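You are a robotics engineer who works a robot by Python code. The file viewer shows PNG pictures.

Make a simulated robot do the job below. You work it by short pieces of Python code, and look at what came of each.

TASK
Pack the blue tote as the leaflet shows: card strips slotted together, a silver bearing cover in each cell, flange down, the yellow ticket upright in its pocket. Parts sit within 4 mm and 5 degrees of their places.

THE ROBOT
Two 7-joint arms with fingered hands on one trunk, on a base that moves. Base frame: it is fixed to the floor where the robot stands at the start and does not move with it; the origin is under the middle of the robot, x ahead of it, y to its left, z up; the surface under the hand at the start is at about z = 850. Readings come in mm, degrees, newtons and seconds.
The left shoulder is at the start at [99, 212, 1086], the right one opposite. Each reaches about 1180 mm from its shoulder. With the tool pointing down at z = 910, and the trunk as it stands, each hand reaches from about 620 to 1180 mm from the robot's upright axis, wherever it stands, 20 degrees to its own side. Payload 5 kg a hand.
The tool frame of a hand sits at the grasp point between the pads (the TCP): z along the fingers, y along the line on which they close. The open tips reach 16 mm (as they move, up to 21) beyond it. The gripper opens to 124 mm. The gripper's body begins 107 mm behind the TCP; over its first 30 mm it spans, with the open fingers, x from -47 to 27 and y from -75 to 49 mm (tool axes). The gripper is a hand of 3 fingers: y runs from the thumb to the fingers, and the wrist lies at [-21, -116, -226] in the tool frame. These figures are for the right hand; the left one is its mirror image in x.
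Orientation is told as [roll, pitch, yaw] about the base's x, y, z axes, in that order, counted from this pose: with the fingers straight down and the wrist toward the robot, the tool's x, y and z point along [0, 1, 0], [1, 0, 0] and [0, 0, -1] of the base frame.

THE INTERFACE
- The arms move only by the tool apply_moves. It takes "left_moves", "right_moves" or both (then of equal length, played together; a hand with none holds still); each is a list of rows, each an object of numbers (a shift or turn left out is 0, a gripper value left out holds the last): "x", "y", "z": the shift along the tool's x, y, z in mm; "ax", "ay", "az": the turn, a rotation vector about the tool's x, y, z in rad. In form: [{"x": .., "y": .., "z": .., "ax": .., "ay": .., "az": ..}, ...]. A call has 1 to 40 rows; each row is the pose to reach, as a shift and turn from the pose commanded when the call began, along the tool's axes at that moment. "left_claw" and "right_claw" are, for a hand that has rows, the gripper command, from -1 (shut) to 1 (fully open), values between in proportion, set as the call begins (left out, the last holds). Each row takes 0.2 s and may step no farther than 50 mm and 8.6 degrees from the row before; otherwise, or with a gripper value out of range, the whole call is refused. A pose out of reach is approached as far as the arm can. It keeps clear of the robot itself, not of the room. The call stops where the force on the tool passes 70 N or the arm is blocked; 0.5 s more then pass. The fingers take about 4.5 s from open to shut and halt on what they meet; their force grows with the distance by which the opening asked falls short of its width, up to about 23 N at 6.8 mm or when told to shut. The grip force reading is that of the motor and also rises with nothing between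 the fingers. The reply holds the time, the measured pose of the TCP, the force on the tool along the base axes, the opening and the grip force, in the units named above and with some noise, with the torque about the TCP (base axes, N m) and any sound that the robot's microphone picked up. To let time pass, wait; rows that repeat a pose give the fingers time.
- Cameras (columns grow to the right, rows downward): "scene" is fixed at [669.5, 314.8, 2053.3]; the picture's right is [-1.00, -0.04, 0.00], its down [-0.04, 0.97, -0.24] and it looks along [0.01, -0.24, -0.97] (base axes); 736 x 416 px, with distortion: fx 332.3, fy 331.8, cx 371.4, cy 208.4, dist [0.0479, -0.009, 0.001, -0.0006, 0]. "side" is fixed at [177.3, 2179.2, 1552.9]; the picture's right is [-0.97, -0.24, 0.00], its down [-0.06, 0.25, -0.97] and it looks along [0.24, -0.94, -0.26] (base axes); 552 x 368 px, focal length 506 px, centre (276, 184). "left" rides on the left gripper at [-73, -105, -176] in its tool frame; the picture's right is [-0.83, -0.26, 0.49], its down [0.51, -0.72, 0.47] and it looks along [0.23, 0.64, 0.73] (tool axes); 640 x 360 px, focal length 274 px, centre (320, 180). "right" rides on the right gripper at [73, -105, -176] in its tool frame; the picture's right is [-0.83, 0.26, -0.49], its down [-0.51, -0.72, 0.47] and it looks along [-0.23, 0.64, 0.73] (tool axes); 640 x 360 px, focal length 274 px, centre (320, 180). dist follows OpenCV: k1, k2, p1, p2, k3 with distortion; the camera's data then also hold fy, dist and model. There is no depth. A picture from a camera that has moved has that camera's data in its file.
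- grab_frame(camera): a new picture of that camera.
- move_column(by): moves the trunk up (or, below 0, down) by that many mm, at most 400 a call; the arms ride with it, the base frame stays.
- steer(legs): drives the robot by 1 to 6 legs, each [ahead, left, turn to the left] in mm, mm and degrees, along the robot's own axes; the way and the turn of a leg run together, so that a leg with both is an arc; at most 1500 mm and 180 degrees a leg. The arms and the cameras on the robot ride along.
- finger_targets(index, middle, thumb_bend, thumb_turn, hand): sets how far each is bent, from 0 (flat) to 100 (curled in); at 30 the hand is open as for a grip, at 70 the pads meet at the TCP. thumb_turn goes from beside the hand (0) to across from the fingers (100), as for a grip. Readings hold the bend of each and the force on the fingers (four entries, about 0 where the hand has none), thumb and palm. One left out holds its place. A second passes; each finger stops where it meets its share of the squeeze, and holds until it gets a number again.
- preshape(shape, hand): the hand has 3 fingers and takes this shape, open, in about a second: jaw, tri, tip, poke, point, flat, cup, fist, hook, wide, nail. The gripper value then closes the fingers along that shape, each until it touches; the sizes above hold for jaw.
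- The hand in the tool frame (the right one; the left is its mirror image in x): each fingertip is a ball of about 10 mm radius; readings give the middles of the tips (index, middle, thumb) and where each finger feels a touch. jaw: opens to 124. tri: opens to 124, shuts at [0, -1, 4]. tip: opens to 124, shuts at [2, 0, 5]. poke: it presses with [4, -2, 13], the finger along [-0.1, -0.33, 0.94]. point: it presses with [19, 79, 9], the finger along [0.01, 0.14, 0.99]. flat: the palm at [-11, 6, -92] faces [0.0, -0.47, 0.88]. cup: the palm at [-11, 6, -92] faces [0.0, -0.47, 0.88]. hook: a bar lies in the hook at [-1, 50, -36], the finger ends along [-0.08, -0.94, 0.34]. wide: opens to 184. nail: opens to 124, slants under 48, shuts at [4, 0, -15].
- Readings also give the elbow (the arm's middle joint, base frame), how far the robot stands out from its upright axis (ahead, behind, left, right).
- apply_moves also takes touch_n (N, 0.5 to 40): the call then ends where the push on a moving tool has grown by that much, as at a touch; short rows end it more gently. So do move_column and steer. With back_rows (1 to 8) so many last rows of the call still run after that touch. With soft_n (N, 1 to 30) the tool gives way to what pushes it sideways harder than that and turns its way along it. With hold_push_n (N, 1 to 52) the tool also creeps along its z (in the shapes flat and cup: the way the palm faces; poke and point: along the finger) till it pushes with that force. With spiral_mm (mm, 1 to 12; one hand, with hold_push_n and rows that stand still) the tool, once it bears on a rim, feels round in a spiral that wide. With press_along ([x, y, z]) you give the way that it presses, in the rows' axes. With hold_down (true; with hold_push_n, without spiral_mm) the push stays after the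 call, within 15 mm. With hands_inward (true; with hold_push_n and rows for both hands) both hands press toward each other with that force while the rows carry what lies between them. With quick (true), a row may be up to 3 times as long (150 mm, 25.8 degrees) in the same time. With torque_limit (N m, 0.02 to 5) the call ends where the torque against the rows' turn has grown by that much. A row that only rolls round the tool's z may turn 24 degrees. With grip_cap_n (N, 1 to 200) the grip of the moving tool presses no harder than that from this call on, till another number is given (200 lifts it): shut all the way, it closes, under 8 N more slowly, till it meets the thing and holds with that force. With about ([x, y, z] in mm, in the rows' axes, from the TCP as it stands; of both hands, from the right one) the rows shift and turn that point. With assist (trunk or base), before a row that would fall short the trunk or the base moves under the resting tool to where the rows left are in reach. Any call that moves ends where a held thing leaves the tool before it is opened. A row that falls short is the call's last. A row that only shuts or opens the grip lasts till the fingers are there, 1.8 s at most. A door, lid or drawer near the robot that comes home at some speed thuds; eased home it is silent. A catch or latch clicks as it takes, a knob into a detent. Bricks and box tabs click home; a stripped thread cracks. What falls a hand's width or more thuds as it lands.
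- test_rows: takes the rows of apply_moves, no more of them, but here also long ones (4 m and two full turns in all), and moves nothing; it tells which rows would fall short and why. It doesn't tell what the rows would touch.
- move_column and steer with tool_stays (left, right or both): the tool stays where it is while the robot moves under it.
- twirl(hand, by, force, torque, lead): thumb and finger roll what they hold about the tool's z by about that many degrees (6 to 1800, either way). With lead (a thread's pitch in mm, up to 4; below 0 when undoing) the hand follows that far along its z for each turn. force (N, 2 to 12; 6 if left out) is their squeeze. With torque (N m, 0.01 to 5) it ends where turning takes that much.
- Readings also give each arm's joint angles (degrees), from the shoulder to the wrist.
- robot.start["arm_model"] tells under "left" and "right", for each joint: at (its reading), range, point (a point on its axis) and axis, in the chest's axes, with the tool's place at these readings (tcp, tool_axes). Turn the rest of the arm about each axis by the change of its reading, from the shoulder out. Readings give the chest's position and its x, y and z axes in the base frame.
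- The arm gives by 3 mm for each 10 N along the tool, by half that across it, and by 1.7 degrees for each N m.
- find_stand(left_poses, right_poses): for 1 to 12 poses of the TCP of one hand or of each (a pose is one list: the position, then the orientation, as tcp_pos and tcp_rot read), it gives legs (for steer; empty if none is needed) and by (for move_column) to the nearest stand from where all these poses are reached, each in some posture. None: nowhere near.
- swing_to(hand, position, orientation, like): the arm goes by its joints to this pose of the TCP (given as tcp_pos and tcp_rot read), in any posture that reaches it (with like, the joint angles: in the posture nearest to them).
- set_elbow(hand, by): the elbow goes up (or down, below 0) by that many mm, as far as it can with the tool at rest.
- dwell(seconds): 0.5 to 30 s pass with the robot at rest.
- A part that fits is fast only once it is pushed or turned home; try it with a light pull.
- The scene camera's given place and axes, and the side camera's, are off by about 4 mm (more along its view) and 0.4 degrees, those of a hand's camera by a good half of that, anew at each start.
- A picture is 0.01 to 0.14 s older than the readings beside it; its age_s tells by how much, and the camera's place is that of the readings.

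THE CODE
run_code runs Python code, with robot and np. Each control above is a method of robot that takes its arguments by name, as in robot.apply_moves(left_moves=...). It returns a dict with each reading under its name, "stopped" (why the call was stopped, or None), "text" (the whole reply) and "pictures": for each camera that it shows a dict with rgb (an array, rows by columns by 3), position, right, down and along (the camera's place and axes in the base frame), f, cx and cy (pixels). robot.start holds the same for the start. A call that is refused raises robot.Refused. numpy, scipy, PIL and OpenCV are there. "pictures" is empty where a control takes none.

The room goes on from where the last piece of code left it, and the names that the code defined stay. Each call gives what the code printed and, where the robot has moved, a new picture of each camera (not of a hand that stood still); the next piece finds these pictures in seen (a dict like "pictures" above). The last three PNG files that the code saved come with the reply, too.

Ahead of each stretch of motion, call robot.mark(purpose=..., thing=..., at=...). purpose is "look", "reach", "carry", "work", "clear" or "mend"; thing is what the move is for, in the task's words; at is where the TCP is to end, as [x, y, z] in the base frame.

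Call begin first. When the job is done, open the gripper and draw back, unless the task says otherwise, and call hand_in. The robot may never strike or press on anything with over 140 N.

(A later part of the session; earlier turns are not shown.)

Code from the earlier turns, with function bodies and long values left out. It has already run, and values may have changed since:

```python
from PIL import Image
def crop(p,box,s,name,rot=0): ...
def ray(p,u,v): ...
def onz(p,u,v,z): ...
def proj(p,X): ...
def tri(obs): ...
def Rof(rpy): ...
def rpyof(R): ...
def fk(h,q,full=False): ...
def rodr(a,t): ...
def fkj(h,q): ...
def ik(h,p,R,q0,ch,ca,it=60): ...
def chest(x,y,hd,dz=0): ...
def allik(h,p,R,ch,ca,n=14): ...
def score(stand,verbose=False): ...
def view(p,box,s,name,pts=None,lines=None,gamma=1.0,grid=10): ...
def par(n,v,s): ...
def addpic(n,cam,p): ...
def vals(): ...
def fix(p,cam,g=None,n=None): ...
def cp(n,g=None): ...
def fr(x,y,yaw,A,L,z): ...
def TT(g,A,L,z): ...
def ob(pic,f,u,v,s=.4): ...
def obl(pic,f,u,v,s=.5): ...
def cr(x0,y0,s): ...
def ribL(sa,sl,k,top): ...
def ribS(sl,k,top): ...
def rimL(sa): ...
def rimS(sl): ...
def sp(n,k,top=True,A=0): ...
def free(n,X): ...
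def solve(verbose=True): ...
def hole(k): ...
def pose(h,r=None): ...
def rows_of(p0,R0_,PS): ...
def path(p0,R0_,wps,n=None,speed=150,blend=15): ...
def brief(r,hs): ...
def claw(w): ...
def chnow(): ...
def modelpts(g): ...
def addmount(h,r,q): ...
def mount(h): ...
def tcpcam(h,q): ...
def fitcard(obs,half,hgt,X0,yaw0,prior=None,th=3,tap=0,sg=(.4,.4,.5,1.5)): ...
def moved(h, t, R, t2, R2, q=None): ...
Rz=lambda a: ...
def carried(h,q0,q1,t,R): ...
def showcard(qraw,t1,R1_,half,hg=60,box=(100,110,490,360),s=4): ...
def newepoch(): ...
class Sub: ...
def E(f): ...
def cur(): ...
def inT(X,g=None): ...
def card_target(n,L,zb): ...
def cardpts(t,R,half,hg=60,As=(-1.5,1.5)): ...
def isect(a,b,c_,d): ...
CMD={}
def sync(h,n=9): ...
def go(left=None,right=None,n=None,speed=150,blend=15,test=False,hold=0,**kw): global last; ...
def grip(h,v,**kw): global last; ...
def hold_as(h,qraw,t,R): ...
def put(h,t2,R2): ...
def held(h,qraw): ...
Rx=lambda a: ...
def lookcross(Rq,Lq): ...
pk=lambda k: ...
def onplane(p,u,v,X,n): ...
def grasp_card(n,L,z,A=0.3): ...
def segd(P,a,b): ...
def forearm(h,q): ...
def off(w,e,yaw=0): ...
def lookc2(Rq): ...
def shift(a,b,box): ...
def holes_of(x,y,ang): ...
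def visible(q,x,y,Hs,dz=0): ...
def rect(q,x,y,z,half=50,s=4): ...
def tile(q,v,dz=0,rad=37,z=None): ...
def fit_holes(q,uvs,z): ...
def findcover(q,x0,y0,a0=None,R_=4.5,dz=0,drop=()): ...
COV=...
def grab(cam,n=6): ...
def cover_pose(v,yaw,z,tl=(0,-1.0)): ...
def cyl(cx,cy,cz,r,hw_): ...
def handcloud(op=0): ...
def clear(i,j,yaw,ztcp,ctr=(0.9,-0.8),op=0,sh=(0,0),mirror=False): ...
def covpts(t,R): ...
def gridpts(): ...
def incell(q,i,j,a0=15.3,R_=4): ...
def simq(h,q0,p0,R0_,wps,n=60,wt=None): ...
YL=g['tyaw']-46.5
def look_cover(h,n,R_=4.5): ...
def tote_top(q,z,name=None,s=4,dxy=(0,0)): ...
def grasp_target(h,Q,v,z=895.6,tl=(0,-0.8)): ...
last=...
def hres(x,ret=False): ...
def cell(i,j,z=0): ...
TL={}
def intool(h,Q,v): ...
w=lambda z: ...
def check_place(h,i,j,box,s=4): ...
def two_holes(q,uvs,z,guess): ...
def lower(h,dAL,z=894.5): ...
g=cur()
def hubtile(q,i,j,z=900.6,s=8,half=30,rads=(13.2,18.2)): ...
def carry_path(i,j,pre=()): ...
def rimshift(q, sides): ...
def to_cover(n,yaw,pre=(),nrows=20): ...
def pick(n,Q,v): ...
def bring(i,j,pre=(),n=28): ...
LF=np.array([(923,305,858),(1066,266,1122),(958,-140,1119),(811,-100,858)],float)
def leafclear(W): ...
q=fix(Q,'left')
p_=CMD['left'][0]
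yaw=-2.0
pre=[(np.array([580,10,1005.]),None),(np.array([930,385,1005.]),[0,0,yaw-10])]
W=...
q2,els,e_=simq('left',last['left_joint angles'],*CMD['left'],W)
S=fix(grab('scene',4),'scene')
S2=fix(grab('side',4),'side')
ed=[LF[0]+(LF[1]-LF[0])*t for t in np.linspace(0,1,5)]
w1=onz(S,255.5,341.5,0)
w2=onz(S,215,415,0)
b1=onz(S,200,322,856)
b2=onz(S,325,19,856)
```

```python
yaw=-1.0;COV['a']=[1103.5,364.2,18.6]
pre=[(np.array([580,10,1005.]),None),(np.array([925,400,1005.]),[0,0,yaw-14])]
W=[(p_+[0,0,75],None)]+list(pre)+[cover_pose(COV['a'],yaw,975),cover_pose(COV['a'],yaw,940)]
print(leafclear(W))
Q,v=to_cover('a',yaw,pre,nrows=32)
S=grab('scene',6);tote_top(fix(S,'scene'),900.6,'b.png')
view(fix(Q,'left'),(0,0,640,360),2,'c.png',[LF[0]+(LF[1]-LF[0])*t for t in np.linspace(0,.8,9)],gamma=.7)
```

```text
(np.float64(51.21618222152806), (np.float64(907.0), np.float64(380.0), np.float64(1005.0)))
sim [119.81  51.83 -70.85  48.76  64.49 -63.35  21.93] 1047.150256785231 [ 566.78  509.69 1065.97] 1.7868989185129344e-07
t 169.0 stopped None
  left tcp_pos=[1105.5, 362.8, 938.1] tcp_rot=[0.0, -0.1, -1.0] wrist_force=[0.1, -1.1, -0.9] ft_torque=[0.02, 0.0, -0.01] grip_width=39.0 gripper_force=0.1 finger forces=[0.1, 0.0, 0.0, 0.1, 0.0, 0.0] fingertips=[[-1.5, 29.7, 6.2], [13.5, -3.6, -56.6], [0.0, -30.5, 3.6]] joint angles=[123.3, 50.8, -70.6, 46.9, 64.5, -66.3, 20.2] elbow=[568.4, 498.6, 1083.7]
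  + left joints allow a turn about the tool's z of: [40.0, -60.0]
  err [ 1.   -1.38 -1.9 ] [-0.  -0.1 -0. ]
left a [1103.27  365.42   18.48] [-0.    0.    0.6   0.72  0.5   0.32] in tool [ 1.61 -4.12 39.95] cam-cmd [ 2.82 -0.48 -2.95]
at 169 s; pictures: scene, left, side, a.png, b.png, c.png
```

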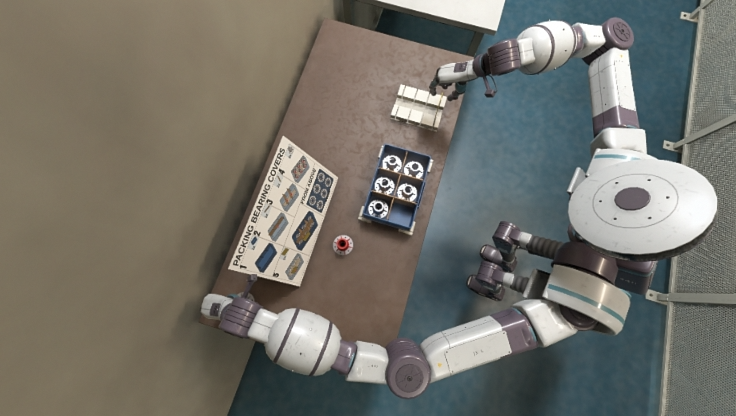

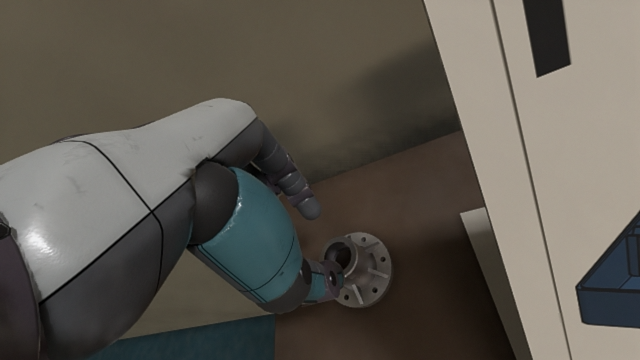

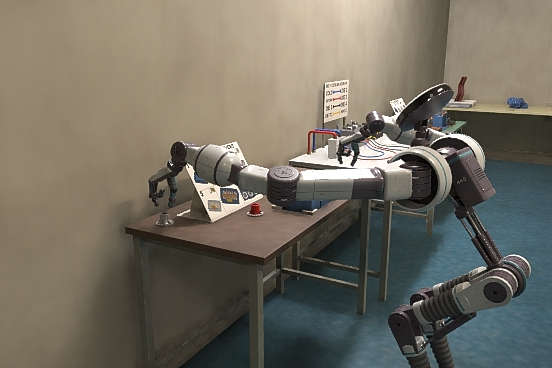

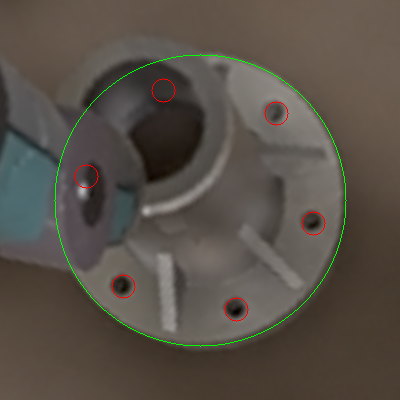

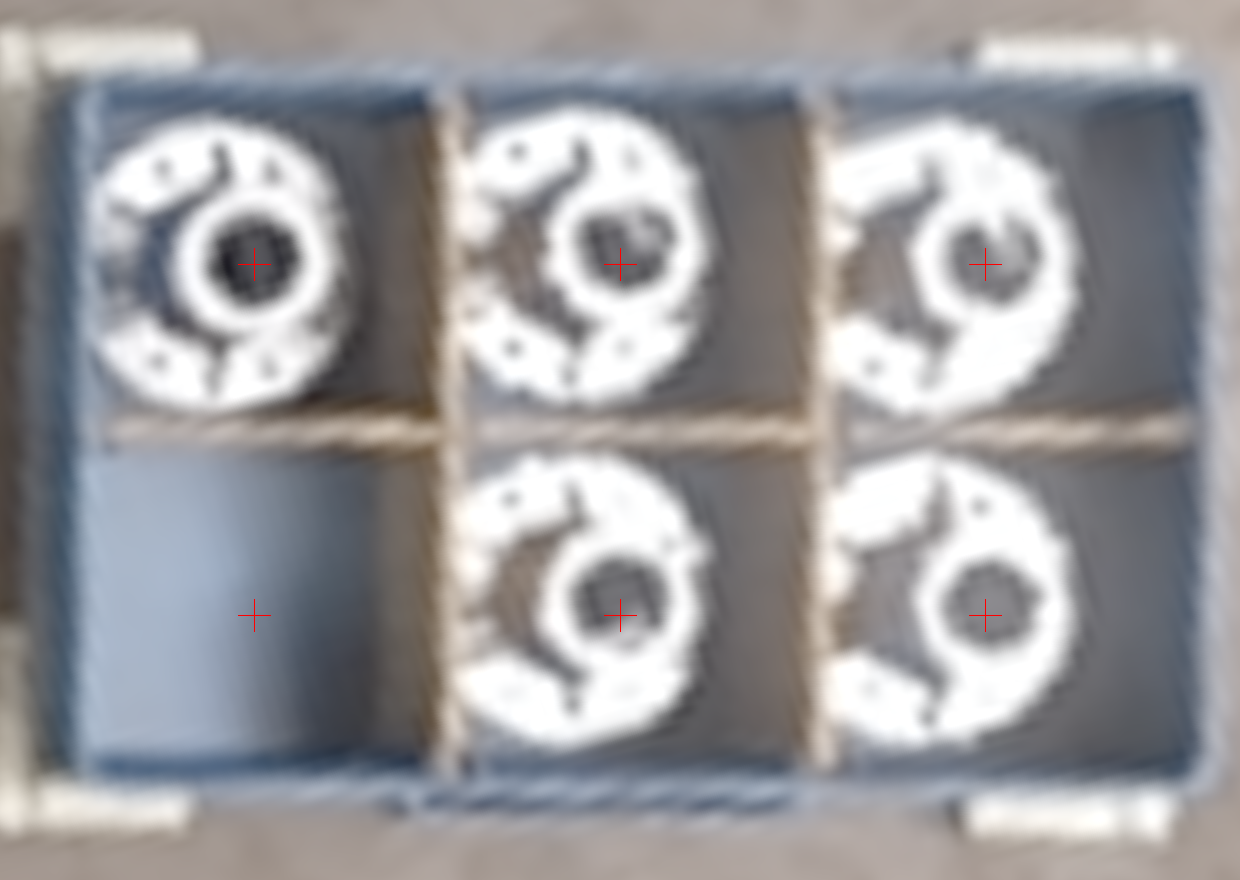

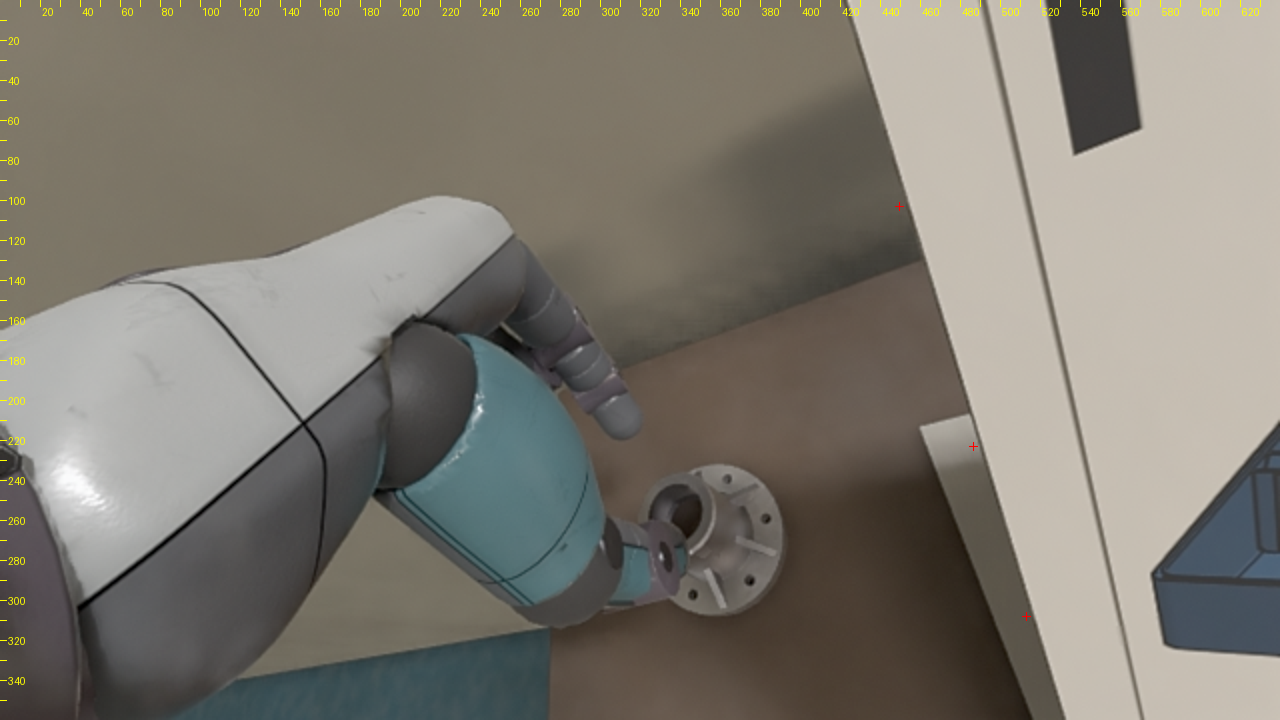

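```python
COV['a']=v.copy()
cands=[look_cover('left','a') for k in range(1)]
wl=grasp_target('left',Q,v);print(wl[0],grasp_target('left',*cands[0][:2])[0],leafclear([wl]))
wl=(np.array([1102.6,365.8,896.8]),wl[1])
go(left=[(wl[0]+[0,0,25],wl[1]),wl],n=8,blend=3,left_claw=claw(54))
Q2,v2,t1=look_cover('left','a')
assert np.linalg.norm(v2[:2]-tcpcam('left',Q2)[0][:2])<3.5
grip('left',-1,grip_cap_n=10)
Q2,v2,t1=look_cover('left','a');Image.fromarray(t1).save('c.png');TL['left']=intool('left',Q2,v2);print(TL)
```

```text
left a [1103.27  365.42   18.48] [-0.    0.    0.61  0.74  0.5   0.32] in tool [ 1.64 -4.07 39.98] cam-cmd [ 2.77 -0.5  -2.92]
[1101.3   365.91  898.01] [1101.3   365.91  898.01] (np.float64(43.97215327700675), (np.float64(1101.0), np.float64(366.0), np.float64(898.0)))
t 171.1 stopped None
  left tcp_pos=[1103.1, 364.3, 897.6] tcp_rot=[0.0, -0.1, -1.0] wrist_force=[-0.4, 1.5, 0.5] ft_torque=[0.03, -0.01, 0.03] grip_width=52.5 gripper_force=0.0 finger forces=[0.0, 0.0, 0.0, 0.0, 0.0, 0.1] fingertips=[[-0.3, 37.0, 5.4], [13.5, -3.6, -56.6], [-0.1, -38.2, 3.9]] joint angles=[119.6, 51.8, -69.9, 48.8, 64.0, -63.7, 21.7] elbow=[564.9, 509.2, 1067.2]
  + left joints allow a turn about the tool's z of: [40.0, -70.0]
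  err [ 0.5 -1.5  0.8] [-0.  -0.1 -0. ]
left a [1104.09  365.34   18.38] [ 0.   -0.   -0.04  0.71  0.46  0.31] in tool [ 0.88 -0.82 -0.67] cam-cmd [ 2.29 -1.36 -0.36]
t 172.8 stopped None
  left tcp_pos=[1103.2, 364.1, 897.2] tcp_rot=[0.0, -0.1, -1.0] wrist_force=[0.1, -0.4, -0.8] ft_torque=[-0.01, 0.03, -0.01] grip_width=33.8 gripper_force=9.4 finger forces=[8.3, 0.0, 0.1, 0.1, 8.2, 0.0] fingertips=[[-2.5, 24.3, 4.8], [11.8, -3.9, -65.5], [0.7, -28.3, 3.3]] joint angles=[119.6, 51.8, -69.9, 48.7, 64.0, -63.7, 21.7] elbow=[564.8, 508.3, 1065.4]
  + left_mean force: [-0.06, 0.06, -0.16]
  + left_touch: [[0.0, 17.7, 5.0], -, [2.0, -19.7, 4.0]]
  + right_mean force: [0.07, -0.16, 0.22]
  + left joints allow a turn about the tool's z of: [40.0, -70.0]
left a [1102.3   365.74   18.44] [ 0.    0.   -0.02  0.71  0.48  0.26] in tool [ 1.46 -2.7  -1.14] cam-cmd [ 2.38 -1.57 -0.84]
{'right': array([-0.59, -2.29, 39.3 ]), 'left': array([ 1.48, -2.69, 39.46])}
at 173 s; pictures: scene, left, side, c.png
```

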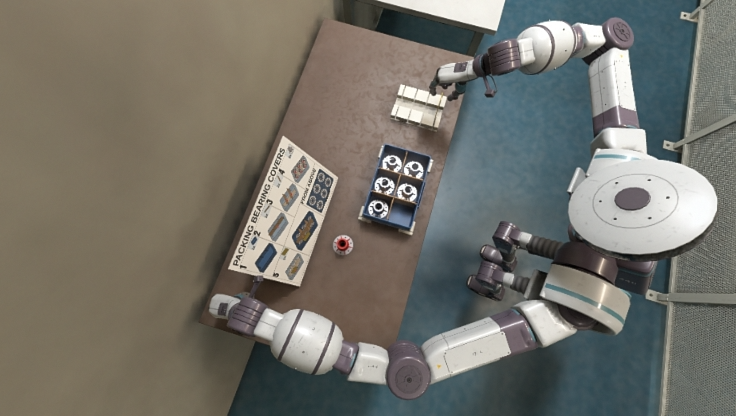

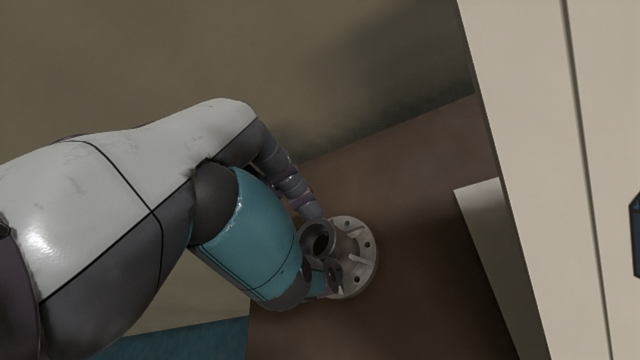

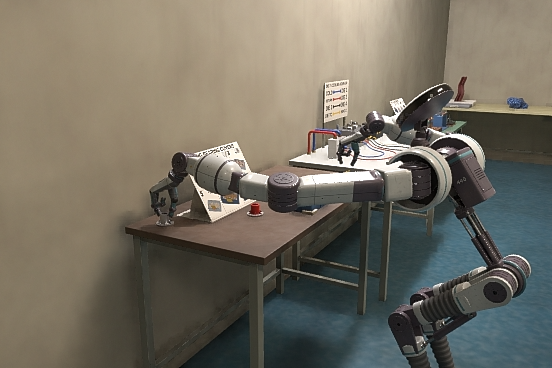

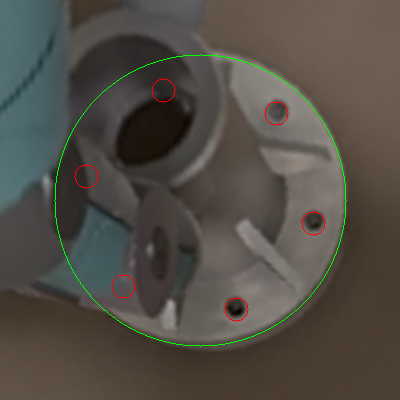

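```python
TL['left']=np.array([1.8,-2.1,40.6]);YL0=YL;YL=-62.3
pre=[(np.array([915,405,1010.]),[0,0,-16])]
print(leafclear(carry_path(-1,1,pre)))
bring(-1,1,pre,n=34)
Lq,o=check_place('left',-1,1,(170,90,470,360),4);q=fix(Lq,'left');p,R=tcpcam('left',Lq);print(o,p,rimshift(q,[(0,1),(1,-1),(1,1)]),inT(q['position']))
zt=p[2]-TL['left'][2]+40.6
Image.fromarray(np.hstack([hubtile(q,-1,1,zt),hubtile(q,-1,0),hubtile(q,-1,-1)])).save('b.png')
tote_top(q,913.6,'c.png');
```

```text
(np.float64(42.69276253636118), (np.float64(1103.0), np.float64(366.0), np.float64(897.0)))
sim [115.46  61.53 -70.29 130.91  73.23 -69.66  33.47] 1053.363219591169 [ 528.27  582.49 1053.36] 5.418444239414532e-08
t 180.0 stopped None
  left tcp_pos=[569.9, 35.3, 916.7] tcp_rot=[-0.2, 0.1, -62.3] wrist_force=[0.1, -0.5, -1.3] ft_torque=[-0.04, 0.01, 0.01] grip_width=32.4 gripper_force=10.1 finger forces=[7.7, 0.0, 0.0, 0.1, 7.6, 0.0] fingertips=[[-1.3, 24.4, 5.3], [12.9, -1.7, -71.3], [-1.6, -28.6, 2.6]] joint angles=[116.3, 61.7, -71.2, 130.6, 73.7, -69.2, 33.4] elbow=[527.0, 581.4, 1053.9]
  + left_touch: [[-0.1, 17.6, 5.1], -, [0.5, -20.0, 2.8]]
  + left joints allow a turn about the tool's z of: [210.0, -130.0]
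  err [ 1.89 -0.41  1.7 ] [-0.    0.22  0.  ]
offset by cam pose [  1.79  -0.84 874.79] by reading [  1.78   0.04 876.1 ]
[ 1.78 -0.4 ] [569.63  34.42 915.39] {(0, 1): (np.float64(2.7), np.float64(0.2), 25), (1, -1): (np.float64(-2.4), np.float64(0.2), 37), (1, 1): (np.float64(0.3), np.float64(2.1), 25)} [-168.11  115.27 1091.35]
at 180 s; pictures: scene, left, side, a.png, b.png, c.png
```

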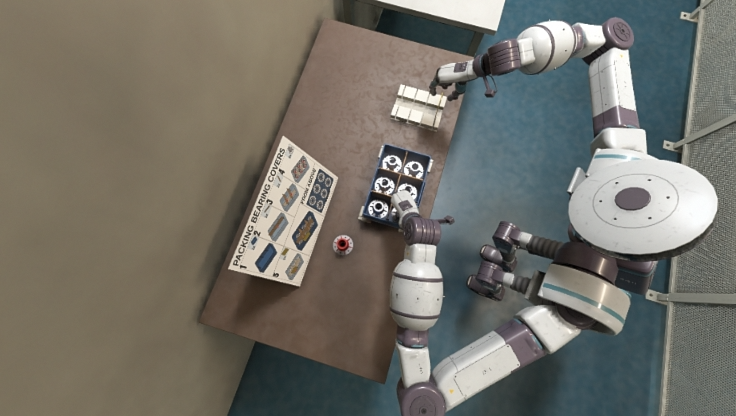

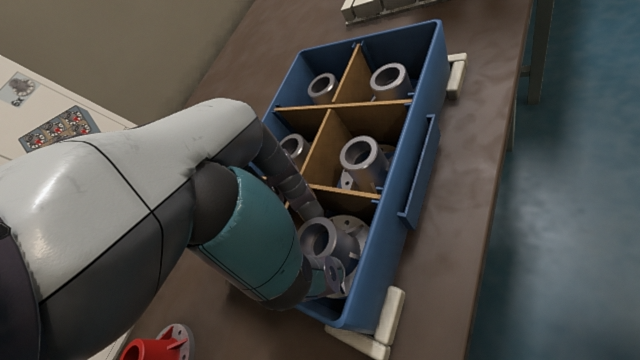

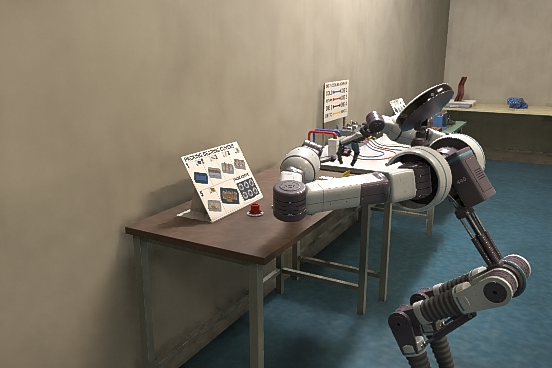

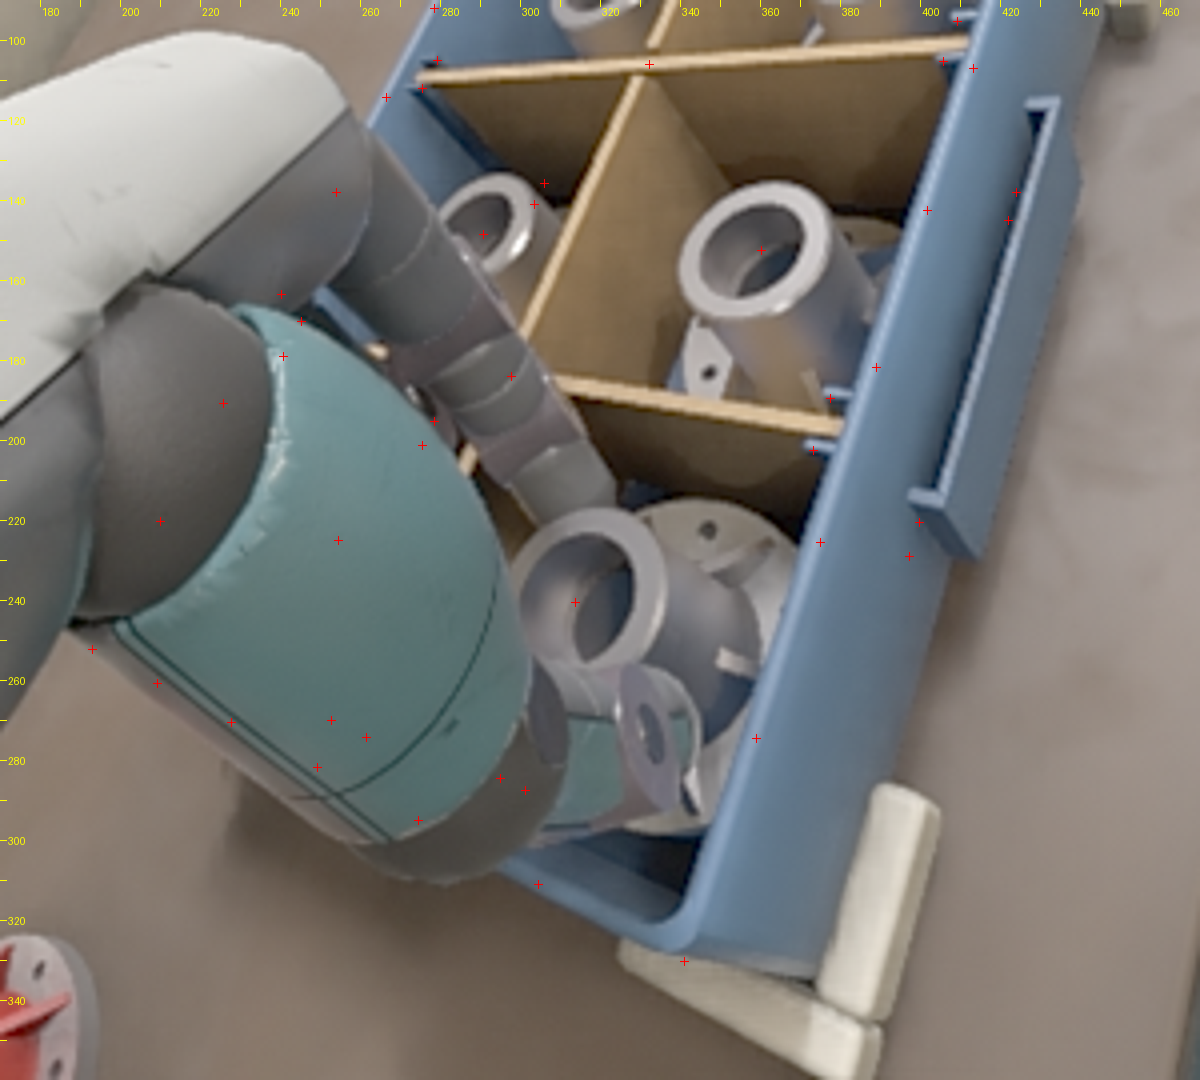

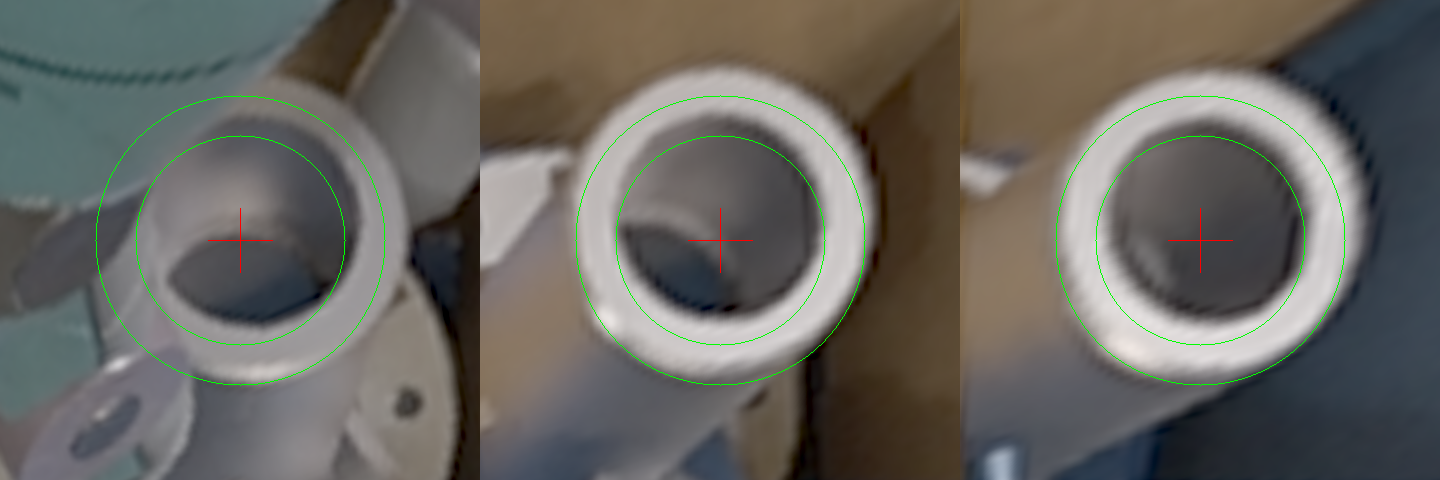

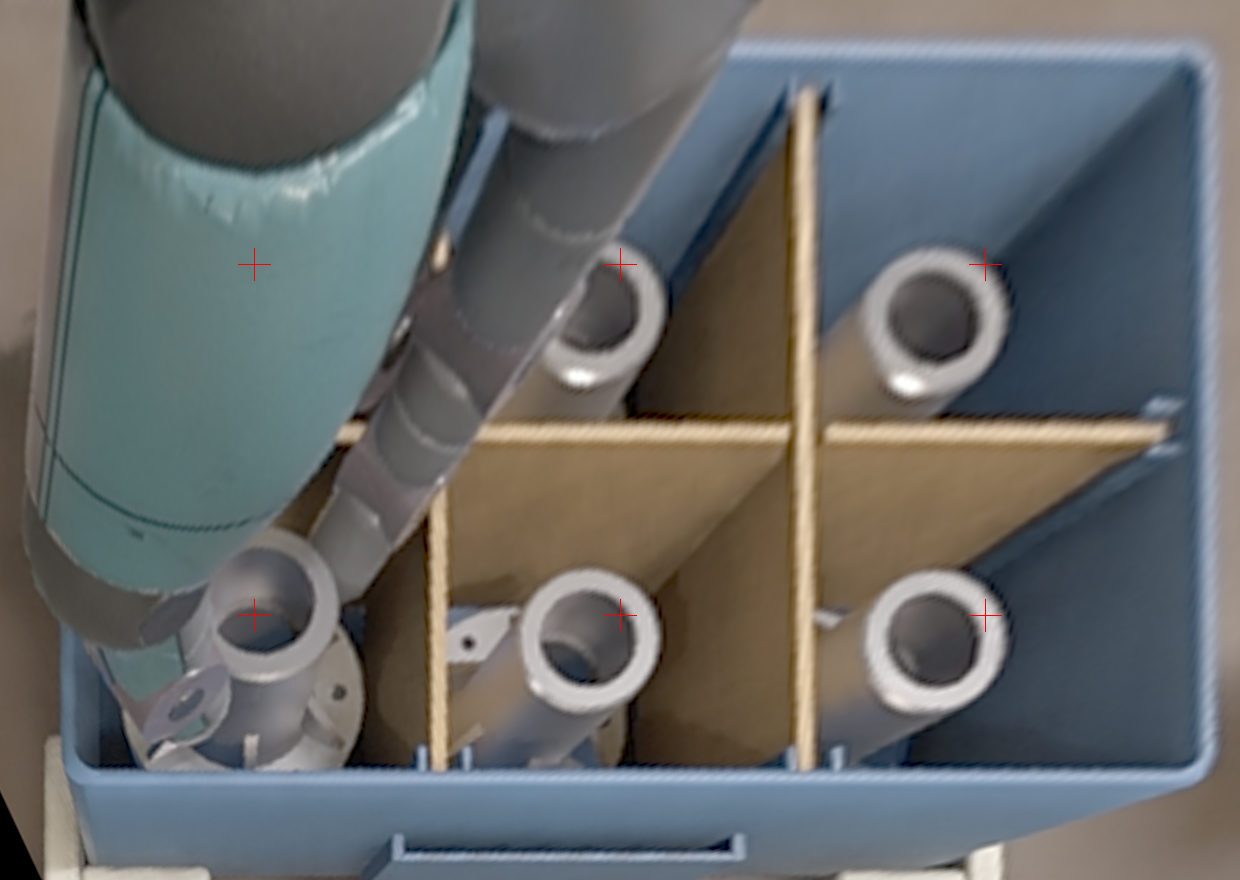

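```python
lower('left',(-0.3,0.4),896.0)
Q=grab('left',6);q=fix(Q,'left');p,R=tcpcam('left',Q);print(p,rimshift(q,[(0,1),(1,-1)]),inT(q['position']))
Image.fromarray(np.hstack([hubtile(q,-1,1),hubtile(q,-1,0),hubtile(q,-1,-1)])).save('a.png')
tote_top(q,913.6,'b.png');
```

```text
t 181.8 stopped stopped in row 6 (left hand): the force on the tool changed by as much as was asked; the commanded pose now lies on the row's line, as far along as the tool got
  left tcp_pos=[567.9, 34.8, 900.9] tcp_rot=[-0.2, 0.0, -62.3] wrist_force=[-0.4, 0.1, -0.3] ft_torque=[-0.05, -0.05, -0.02] grip_width=30.4 gripper_force=9.9 finger forces=[8.0, 0.0, 0.0, 0.1, 8.1, 0.0] fingertips=[[-2.2, 23.9, 4.3], [12.9, -1.7, -71.3], [0.4, -27.4, 2.8]] joint angles=[114.7, 61.8, -71.6, 130.8, 71.9, -68.2, 33.5] elbow=[526.6, 583.2, 1048.1]
  + left_touch: [[0.2, 16.7, 4.9], -, [1.0, -19.9, 2.9]]
  + left joints allow a turn about the tool's z of: [210.0, -130.0]
  + stopped in row 6 (left hand): the force on the tool changed by as much as was asked; the commanded pose now lies on the row's line, as far along as the tool got
left cmd-meas [-0.3   0.81 -0.71] [ 0.24 -0.14 -0.07] rms 0.47733262834401086
[569.33  35.26 900.04] {(0, 1): (np.float64(2.4), np.float64(0.2), 24), (1, -1): (np.float64(-2.3), np.float64(0.1), 36)} [-168.77  116.24 1075.85]
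at 182 s; pictures: scene, left, side, a.png, b.png
```

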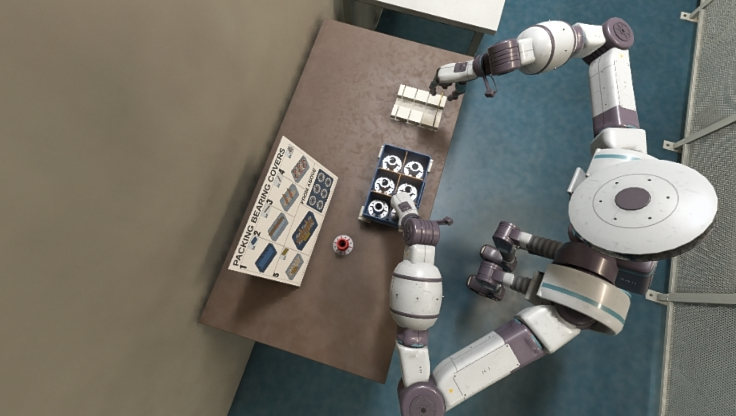

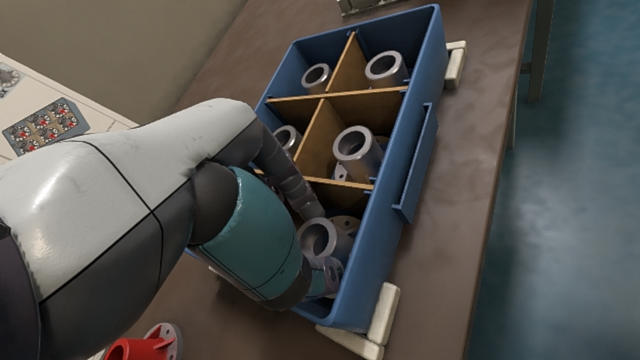

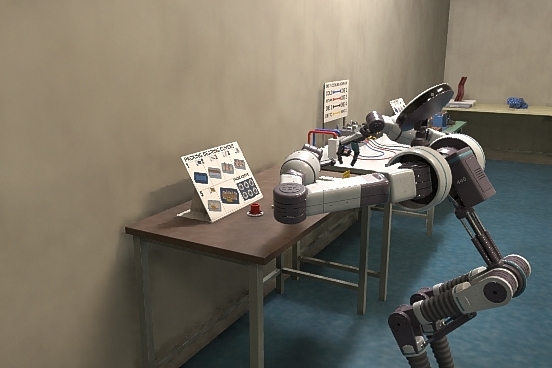

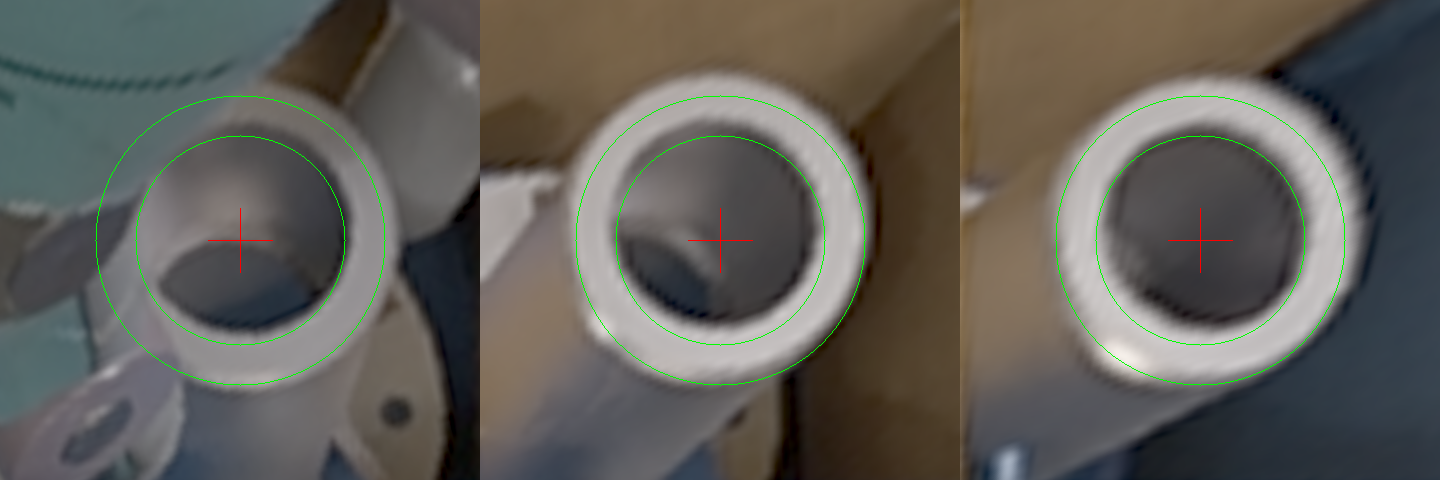

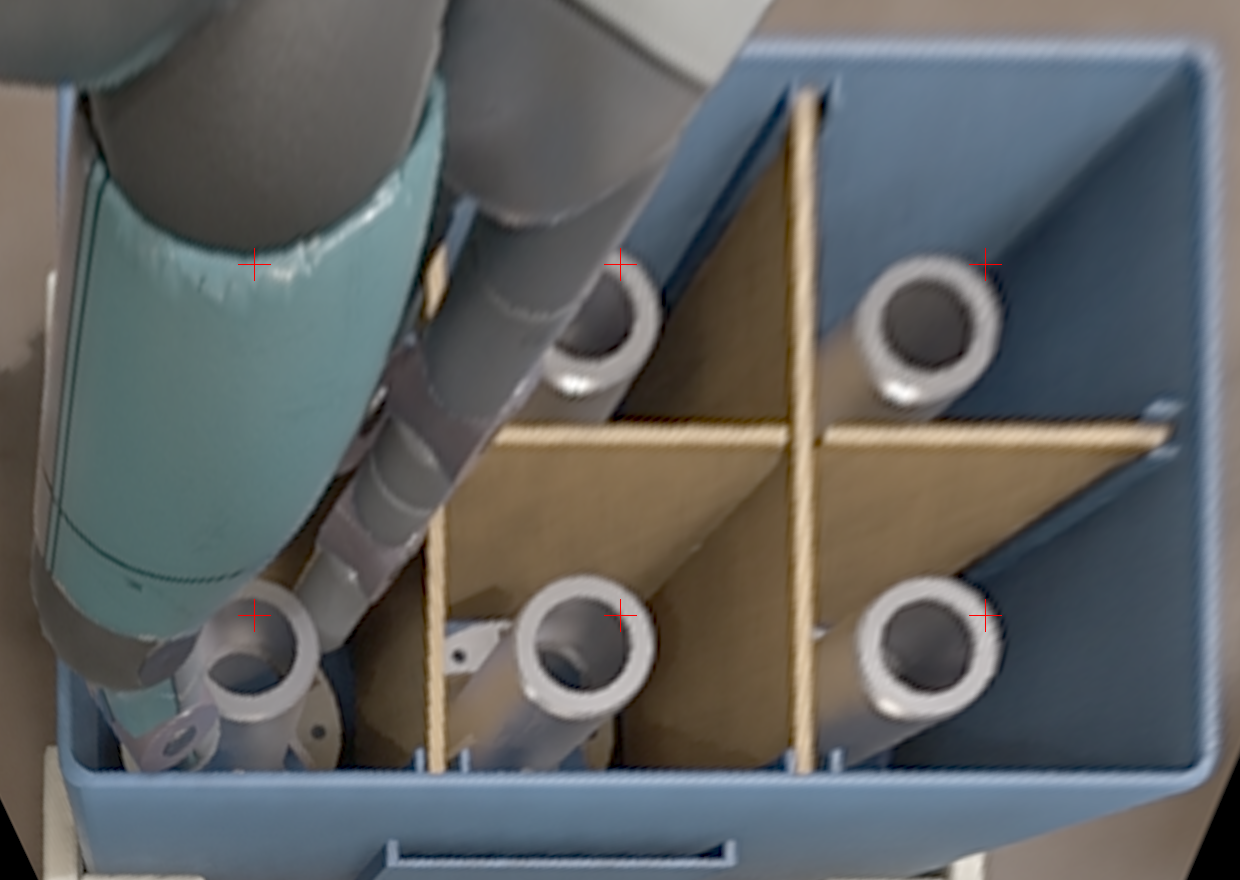

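```python
robot.mark(purpose='clear',thing='silver bearing cover',at=(CMD['left'][0]+[0,0,75]).tolist())
grip('left',claw(40))
Q=grab('left',6);q=fix(Q,'left');print(rimshift(q,[(0,1),(1,-1)]))
q1=fix(Lq,'left')
Image.fromarray(np.vstack([np.hstack([hubtile(qq,1,0),hubtile(qq,1,-1),hubtile(qq,-1,1 if qq is q else 0)]) for qq in (q,q1)])).save('a.png')
```

```text
t 183.3 stopped None
  left tcp_pos=[567.8, 34.8, 901.0] tcp_rot=[-0.2, 0.1, -62.3] wrist_force=[-0.9, 0.1, 0.3] ft_torque=[-0.03, 0.01, 0.0] grip_width=38.8 gripper_force=0.0 finger forces=[0.1, 0.0, 0.0, 0.0, 0.1, 0.1] fingertips=[[-0.9, 29.9, 6.1], [12.4, -4.3, -58.5], [0.5, -31.8, 3.6]] joint angles=[114.7, 61.8, -71.6, 130.7, 71.9, -68.3, 33.5] elbow=[526.6, 583.2, 1048.1]
  + left_mean force: [-0.06, -0.04, -0.08]
  + right_mean force: [-0.41, 0.08, 0.04]
  + left joints allow a turn about the tool's z of: [210.0, -130.0]
{(0, 1): (np.float64(2.3), np.float64(0.2), 24), (1, -1): (np.float64(-2.2), np.float64(0.1), 36)}
at 183 s; pictures: scene, left, side, a.png
```

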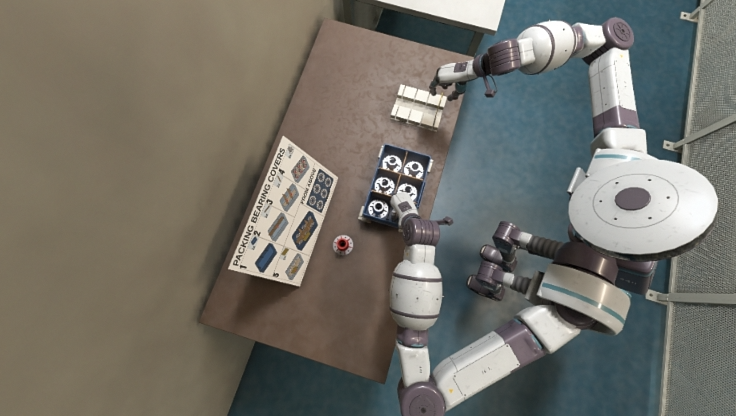

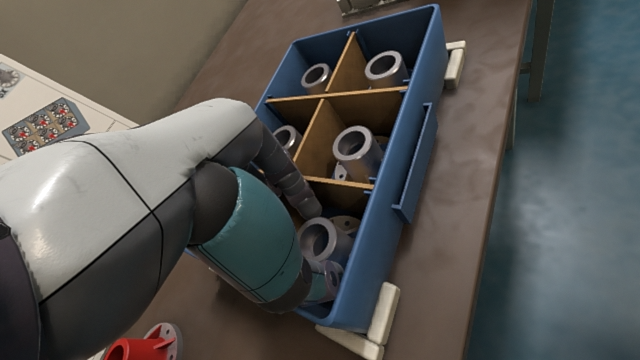

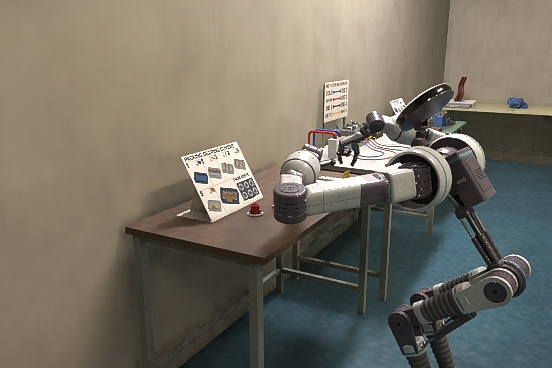

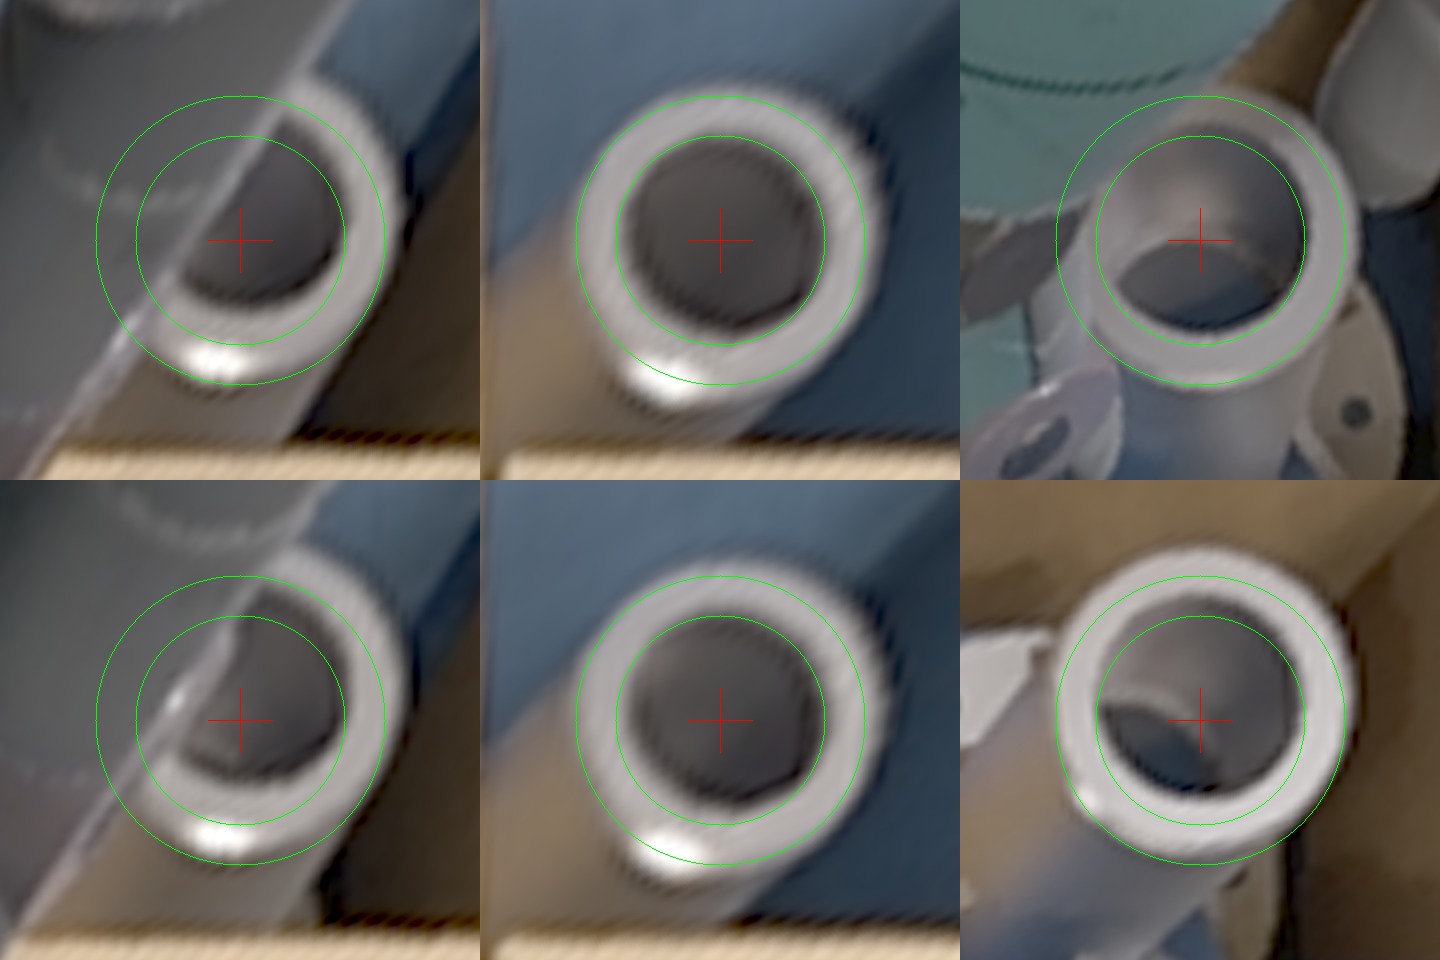

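```python
print({k:round(float(v),2) for k,v in g.items()})
view(q,(380,90,460,240),7,'a.png',gamma=.55);view(q1,(385,195,430,240),20,'b.png',gamma=.55)
def onA(q,u,v,A):
    a=inT(onz(q,u,v,900).ravel());b=inT(onz(q,u,v,800).ravel());t=(A-a[0])/(b[0]-a[0]);return a+(b-a)*t
t_=inT(onz(q1,405.5,215.8,888.9).ravel());print(t_,onA(q1,415,229,t_[0]))
t_=inT(onz(q1,434.8,114.3,888.9).ravel());print(t_,onA(q1,440.3,133.5,t_[0]))
Rq=grab('right',4);kq=fix(Rq,'right');view(kq,(220,150,440,360),5,'c.png',cardpts(np.array([g['kx'],g['ky'],856]),Rz(g['kyaw']),45,79.6,(-1,)),gamma=.7)
pL,RL=tcpcam('left',Q)
for A_,L_,z_,y_ in [(25,250,985,-62.3),(20,230,985,-75)]:
    P=TT(g,A_,L_,z_);Rn=Rof([0,0,y_]);D=Rn@RL.T;qq=dict(q);qq['position']=P+D@(q['position']-pL)
    for k in('right','down','along'): qq[k]=D@np.array(q[k])
    print(P,inT(qq['position']),proj(qq,np.array([TT(g,-93,48,889),TT(g,-93,-48,889),TT(g,-93,0,960),cell(1,1,900),cell(1,0,900)])))
    W=[(CMD['left'][0]+[0,0,84],None),(P,Rn)];q2,els,e_=simq('left',last['left_joint angles'],*CMD['left'],W);print(q2,els[:,2].min(),els[-1],e_,leafclear(W))
```

```text
{'left0': 1.77, 'left1': -0.92, 'left2': -1.75, 'left3': 0.02, 'left4': 0.08, 'left5': 0.12, 'right0': 0.0, 'right1': 1.65, 'right2': 2.03, 'right3': -0.01, 'right4': 0.15, 'right5': 0.03, 'scene0': 0.32, 'scene1': -1.29, 'scene2': 1.28, 'scene3': -0.04, 'scene4': -0.01, 'scene5': -0.03, 'side0': 0.0, 'side1': -0.0, 'side2': 0.0, 'side3': -0.0, 'side4': -0.0, 'side5': 0.0, 'tx': 587.98, 'ty': -61.35, 'tyaw': -14.58, 'hw': 88.17, 'hl': 137.91, 'zr': 919.04, 'zf': 853.56, 'zt': 915.26, 'rd': 8.71, 'rt': 5.46, 'rb': 4.24, 'cs': 45.71, 'pA': 96.68, 'pL': 48.43, 'pz': 888.88, 'lx': 580.92, 'ly': -423.5, 'lyaw': -14.86, 'lh': 135.35, 'sz': 916.01, 'sb': 856.06, '1x': 532.67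, '1y': -410.46, '1yaw': -14.86, '2x': 484.12, '2y': -397.58, '2yaw': -14.95, 'ch': 85.15, 'kx': 439.81, 'ky': -385.81, 'kyaw': -14.83, 'kh': 45.05, 'kz': 935.57, 'L0_0': -0.45, 'L0_1': 0.68, 'L0_2': -0.03, 'L0_3': -0.0, 'L0_4': 0.01, 'L0_5': 0.07, 'L1_0': 0.81, 'L1_1': -0.07, 'L1_2': 0.21, 'L1_3': -0.02, 'L1_4': 0.03, 'L1_5': -0.06, 'R0_0': -0.43, 'R0_1': -0.43, 'R0_2': -0.04, 'R0_3': 0.04, 'R0_4': -0.06, 'R0_5': 0.02, 'R1_0': 0.18, 'R1_1': -0.06, 'R1_2': 0.04, 'R1_3': -0.02, 'R1_4': 0.08, 'R1_5': 0.04, 'ft#0': 863.22, 'ft#1': -181.26, 'ft#2': 897.06, 'fang': 40.69, 'hr': 28.95, 'hz': 856.52, 'R2_0': 0.5, 'R2_1': 0.21, 'R2_2': 0.49, 'R2_3': -0.06, 'R2_4': 0.05, 'R2_5': -0.02, 'R3_0': 0.28, 'R3_1': 0.8, 'R3_2': -0.31, 'R3_3': -0.04, 'R3_4': -0.0, 'R3_5': 0.01, 'L3_0': -0.37, 'L3_1': -0.56, 'L3_2': 0.07, 'L3_3': -0.01, 'L3_4': -0.02, 'L3_5': -0.02, 'R6_0': 0.42, 'R6_1': -0.43, 'R6_2': -0.31, 'R6_3': 0.05, 'R6_4': 0.01, 'R6_5': -0.01, 'tx.1': 590.69, 'ty.1': -62.26, 'tyaw.1': -14.84, 'R11_0': -1.1, 'R11_1': 0.2, 'R11_2': 0.38, 'R11_3': -0.01, 'R11_4': -0.03, 'R11_5': -0.02, 'L11_0': 0.16, 'L11_1': -0.02, 'L11_2': 0.59, 'L11_3': -0.02, 'L11_4': 0.02, 'L11_5': 0.02, 'R14_0': -0.03, 'R14_1': -0.04, 'R14_2': -0.48, 'R14_3': -0.0, 'R14_4': 0.04, 'R14_5': -0.04, 'R12_0': 0.01, 'R12_1': -0.07, 'R12_2': -0.13, 'R12_3': 0.03, 'R12_4': -0.0, 'R12_5': 0.0, 'tx.2': 589.7, 'ty.2': -62.36, 'tyaw.2': -14.73, 'R16_0': 0.1, 'R16_1': 0.18, 'R16_2': -0.08, 'R16_3': -0.03, 'R16_4': 0.01, 'R16_5': -0.01, 'L16_0': 0.01, 'L16_1': 0.16, 'L16_2': -0.16, 'L16_3': -0.01, 'L16_4': -0.01, 'L16_5': 0.02, 'R19_0': -1.1, 'R19_1': -0.2, 'R19_2': 0.29, 'R19_3': 0.04, 'R19_4': -0.09, 'R19_5': -0.0, 'tx.3': 588.58, 'ty.3': -62.22, 'tyaw.3': -14.65, 'R21_0': 0.33, 'R21_1': -0.02, 'R21_2': -0.15, 'R21_3': -0.01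, 'R21_4': 0.05, 'R21_5': 0.01, 'L21_0': 0.03, 'L21_1': 0.17, 'L21_2': -0.15, 'L21_3': 0.0, 'L21_4': -0.02, 'L21_5': 0.02, 'tx.4': 588.99, 'ty.4': -62.54, 'tyaw.4': -14.57, 'L28_0': 0.02, 'L28_1': -0.32, 'L28_2': -0.29, 'L28_3': 0.06, 'L28_4': 0.01, 'L28_5': -0.04, 'R23_0': 0.04, 'R23_1': 0.05, 'R23_2': 0.35, 'R23_3': 0.0, 'R23_4': -0.02, 'R23_5': 0.03, 'tx.5': 587.98, 'ty.5': -61.35, 'tyaw.5': -14.58, 'R31_0': 0.01, 'R31_1': 0.01, 'R31_2': 0.01, 'R31_3': -0.01, 'R31_4': -0.01, 'R31_5': -0.0}
[-95.88  47.67 888.9 ] [-95.88  47.38 857.72]
[-95.82 -51.4  888.9 ] [-95.82 -51.59 859.75]
[675.09 174.31 985.  ] [-101.56  277.59 1160.68] [[527.18 106.9 ]
 [537.48  39.51]
 [538.84  10.02]
 [385.24 134.7 ]
 [404.81  78.46]]
[118.4   75.12 -65.28 118.74  92.19 -69.4    7.34] 1050.1715118296038 [ 458.27  670.3  1083.79] 3.345738414235143e-09 (np.float64(175.33200746526077), (np.float64(675.0), np.float64(174.0), np.float64(985.0)))
[665.22 156.22 985.  ] [ -97.4   284.73 1160.68] [[474.01 108.85]
 [468.73  51.42]
 [465.06  25.9 ]
 [353.33 152.89]
 [361.4   99.27]]
[117.57  72.53 -64.38 116.23  99.29 -70.03  -5.85] 1050.1656660849628 [ 473.12  655.13 1079.11] 4.288024524819665e-09 (np.float64(185.98018428055647), (np.float64(665.0), np.float64(156.0), np.float64(985.0)))
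at 183 s; pictures: a.png, b.png, c.png
```

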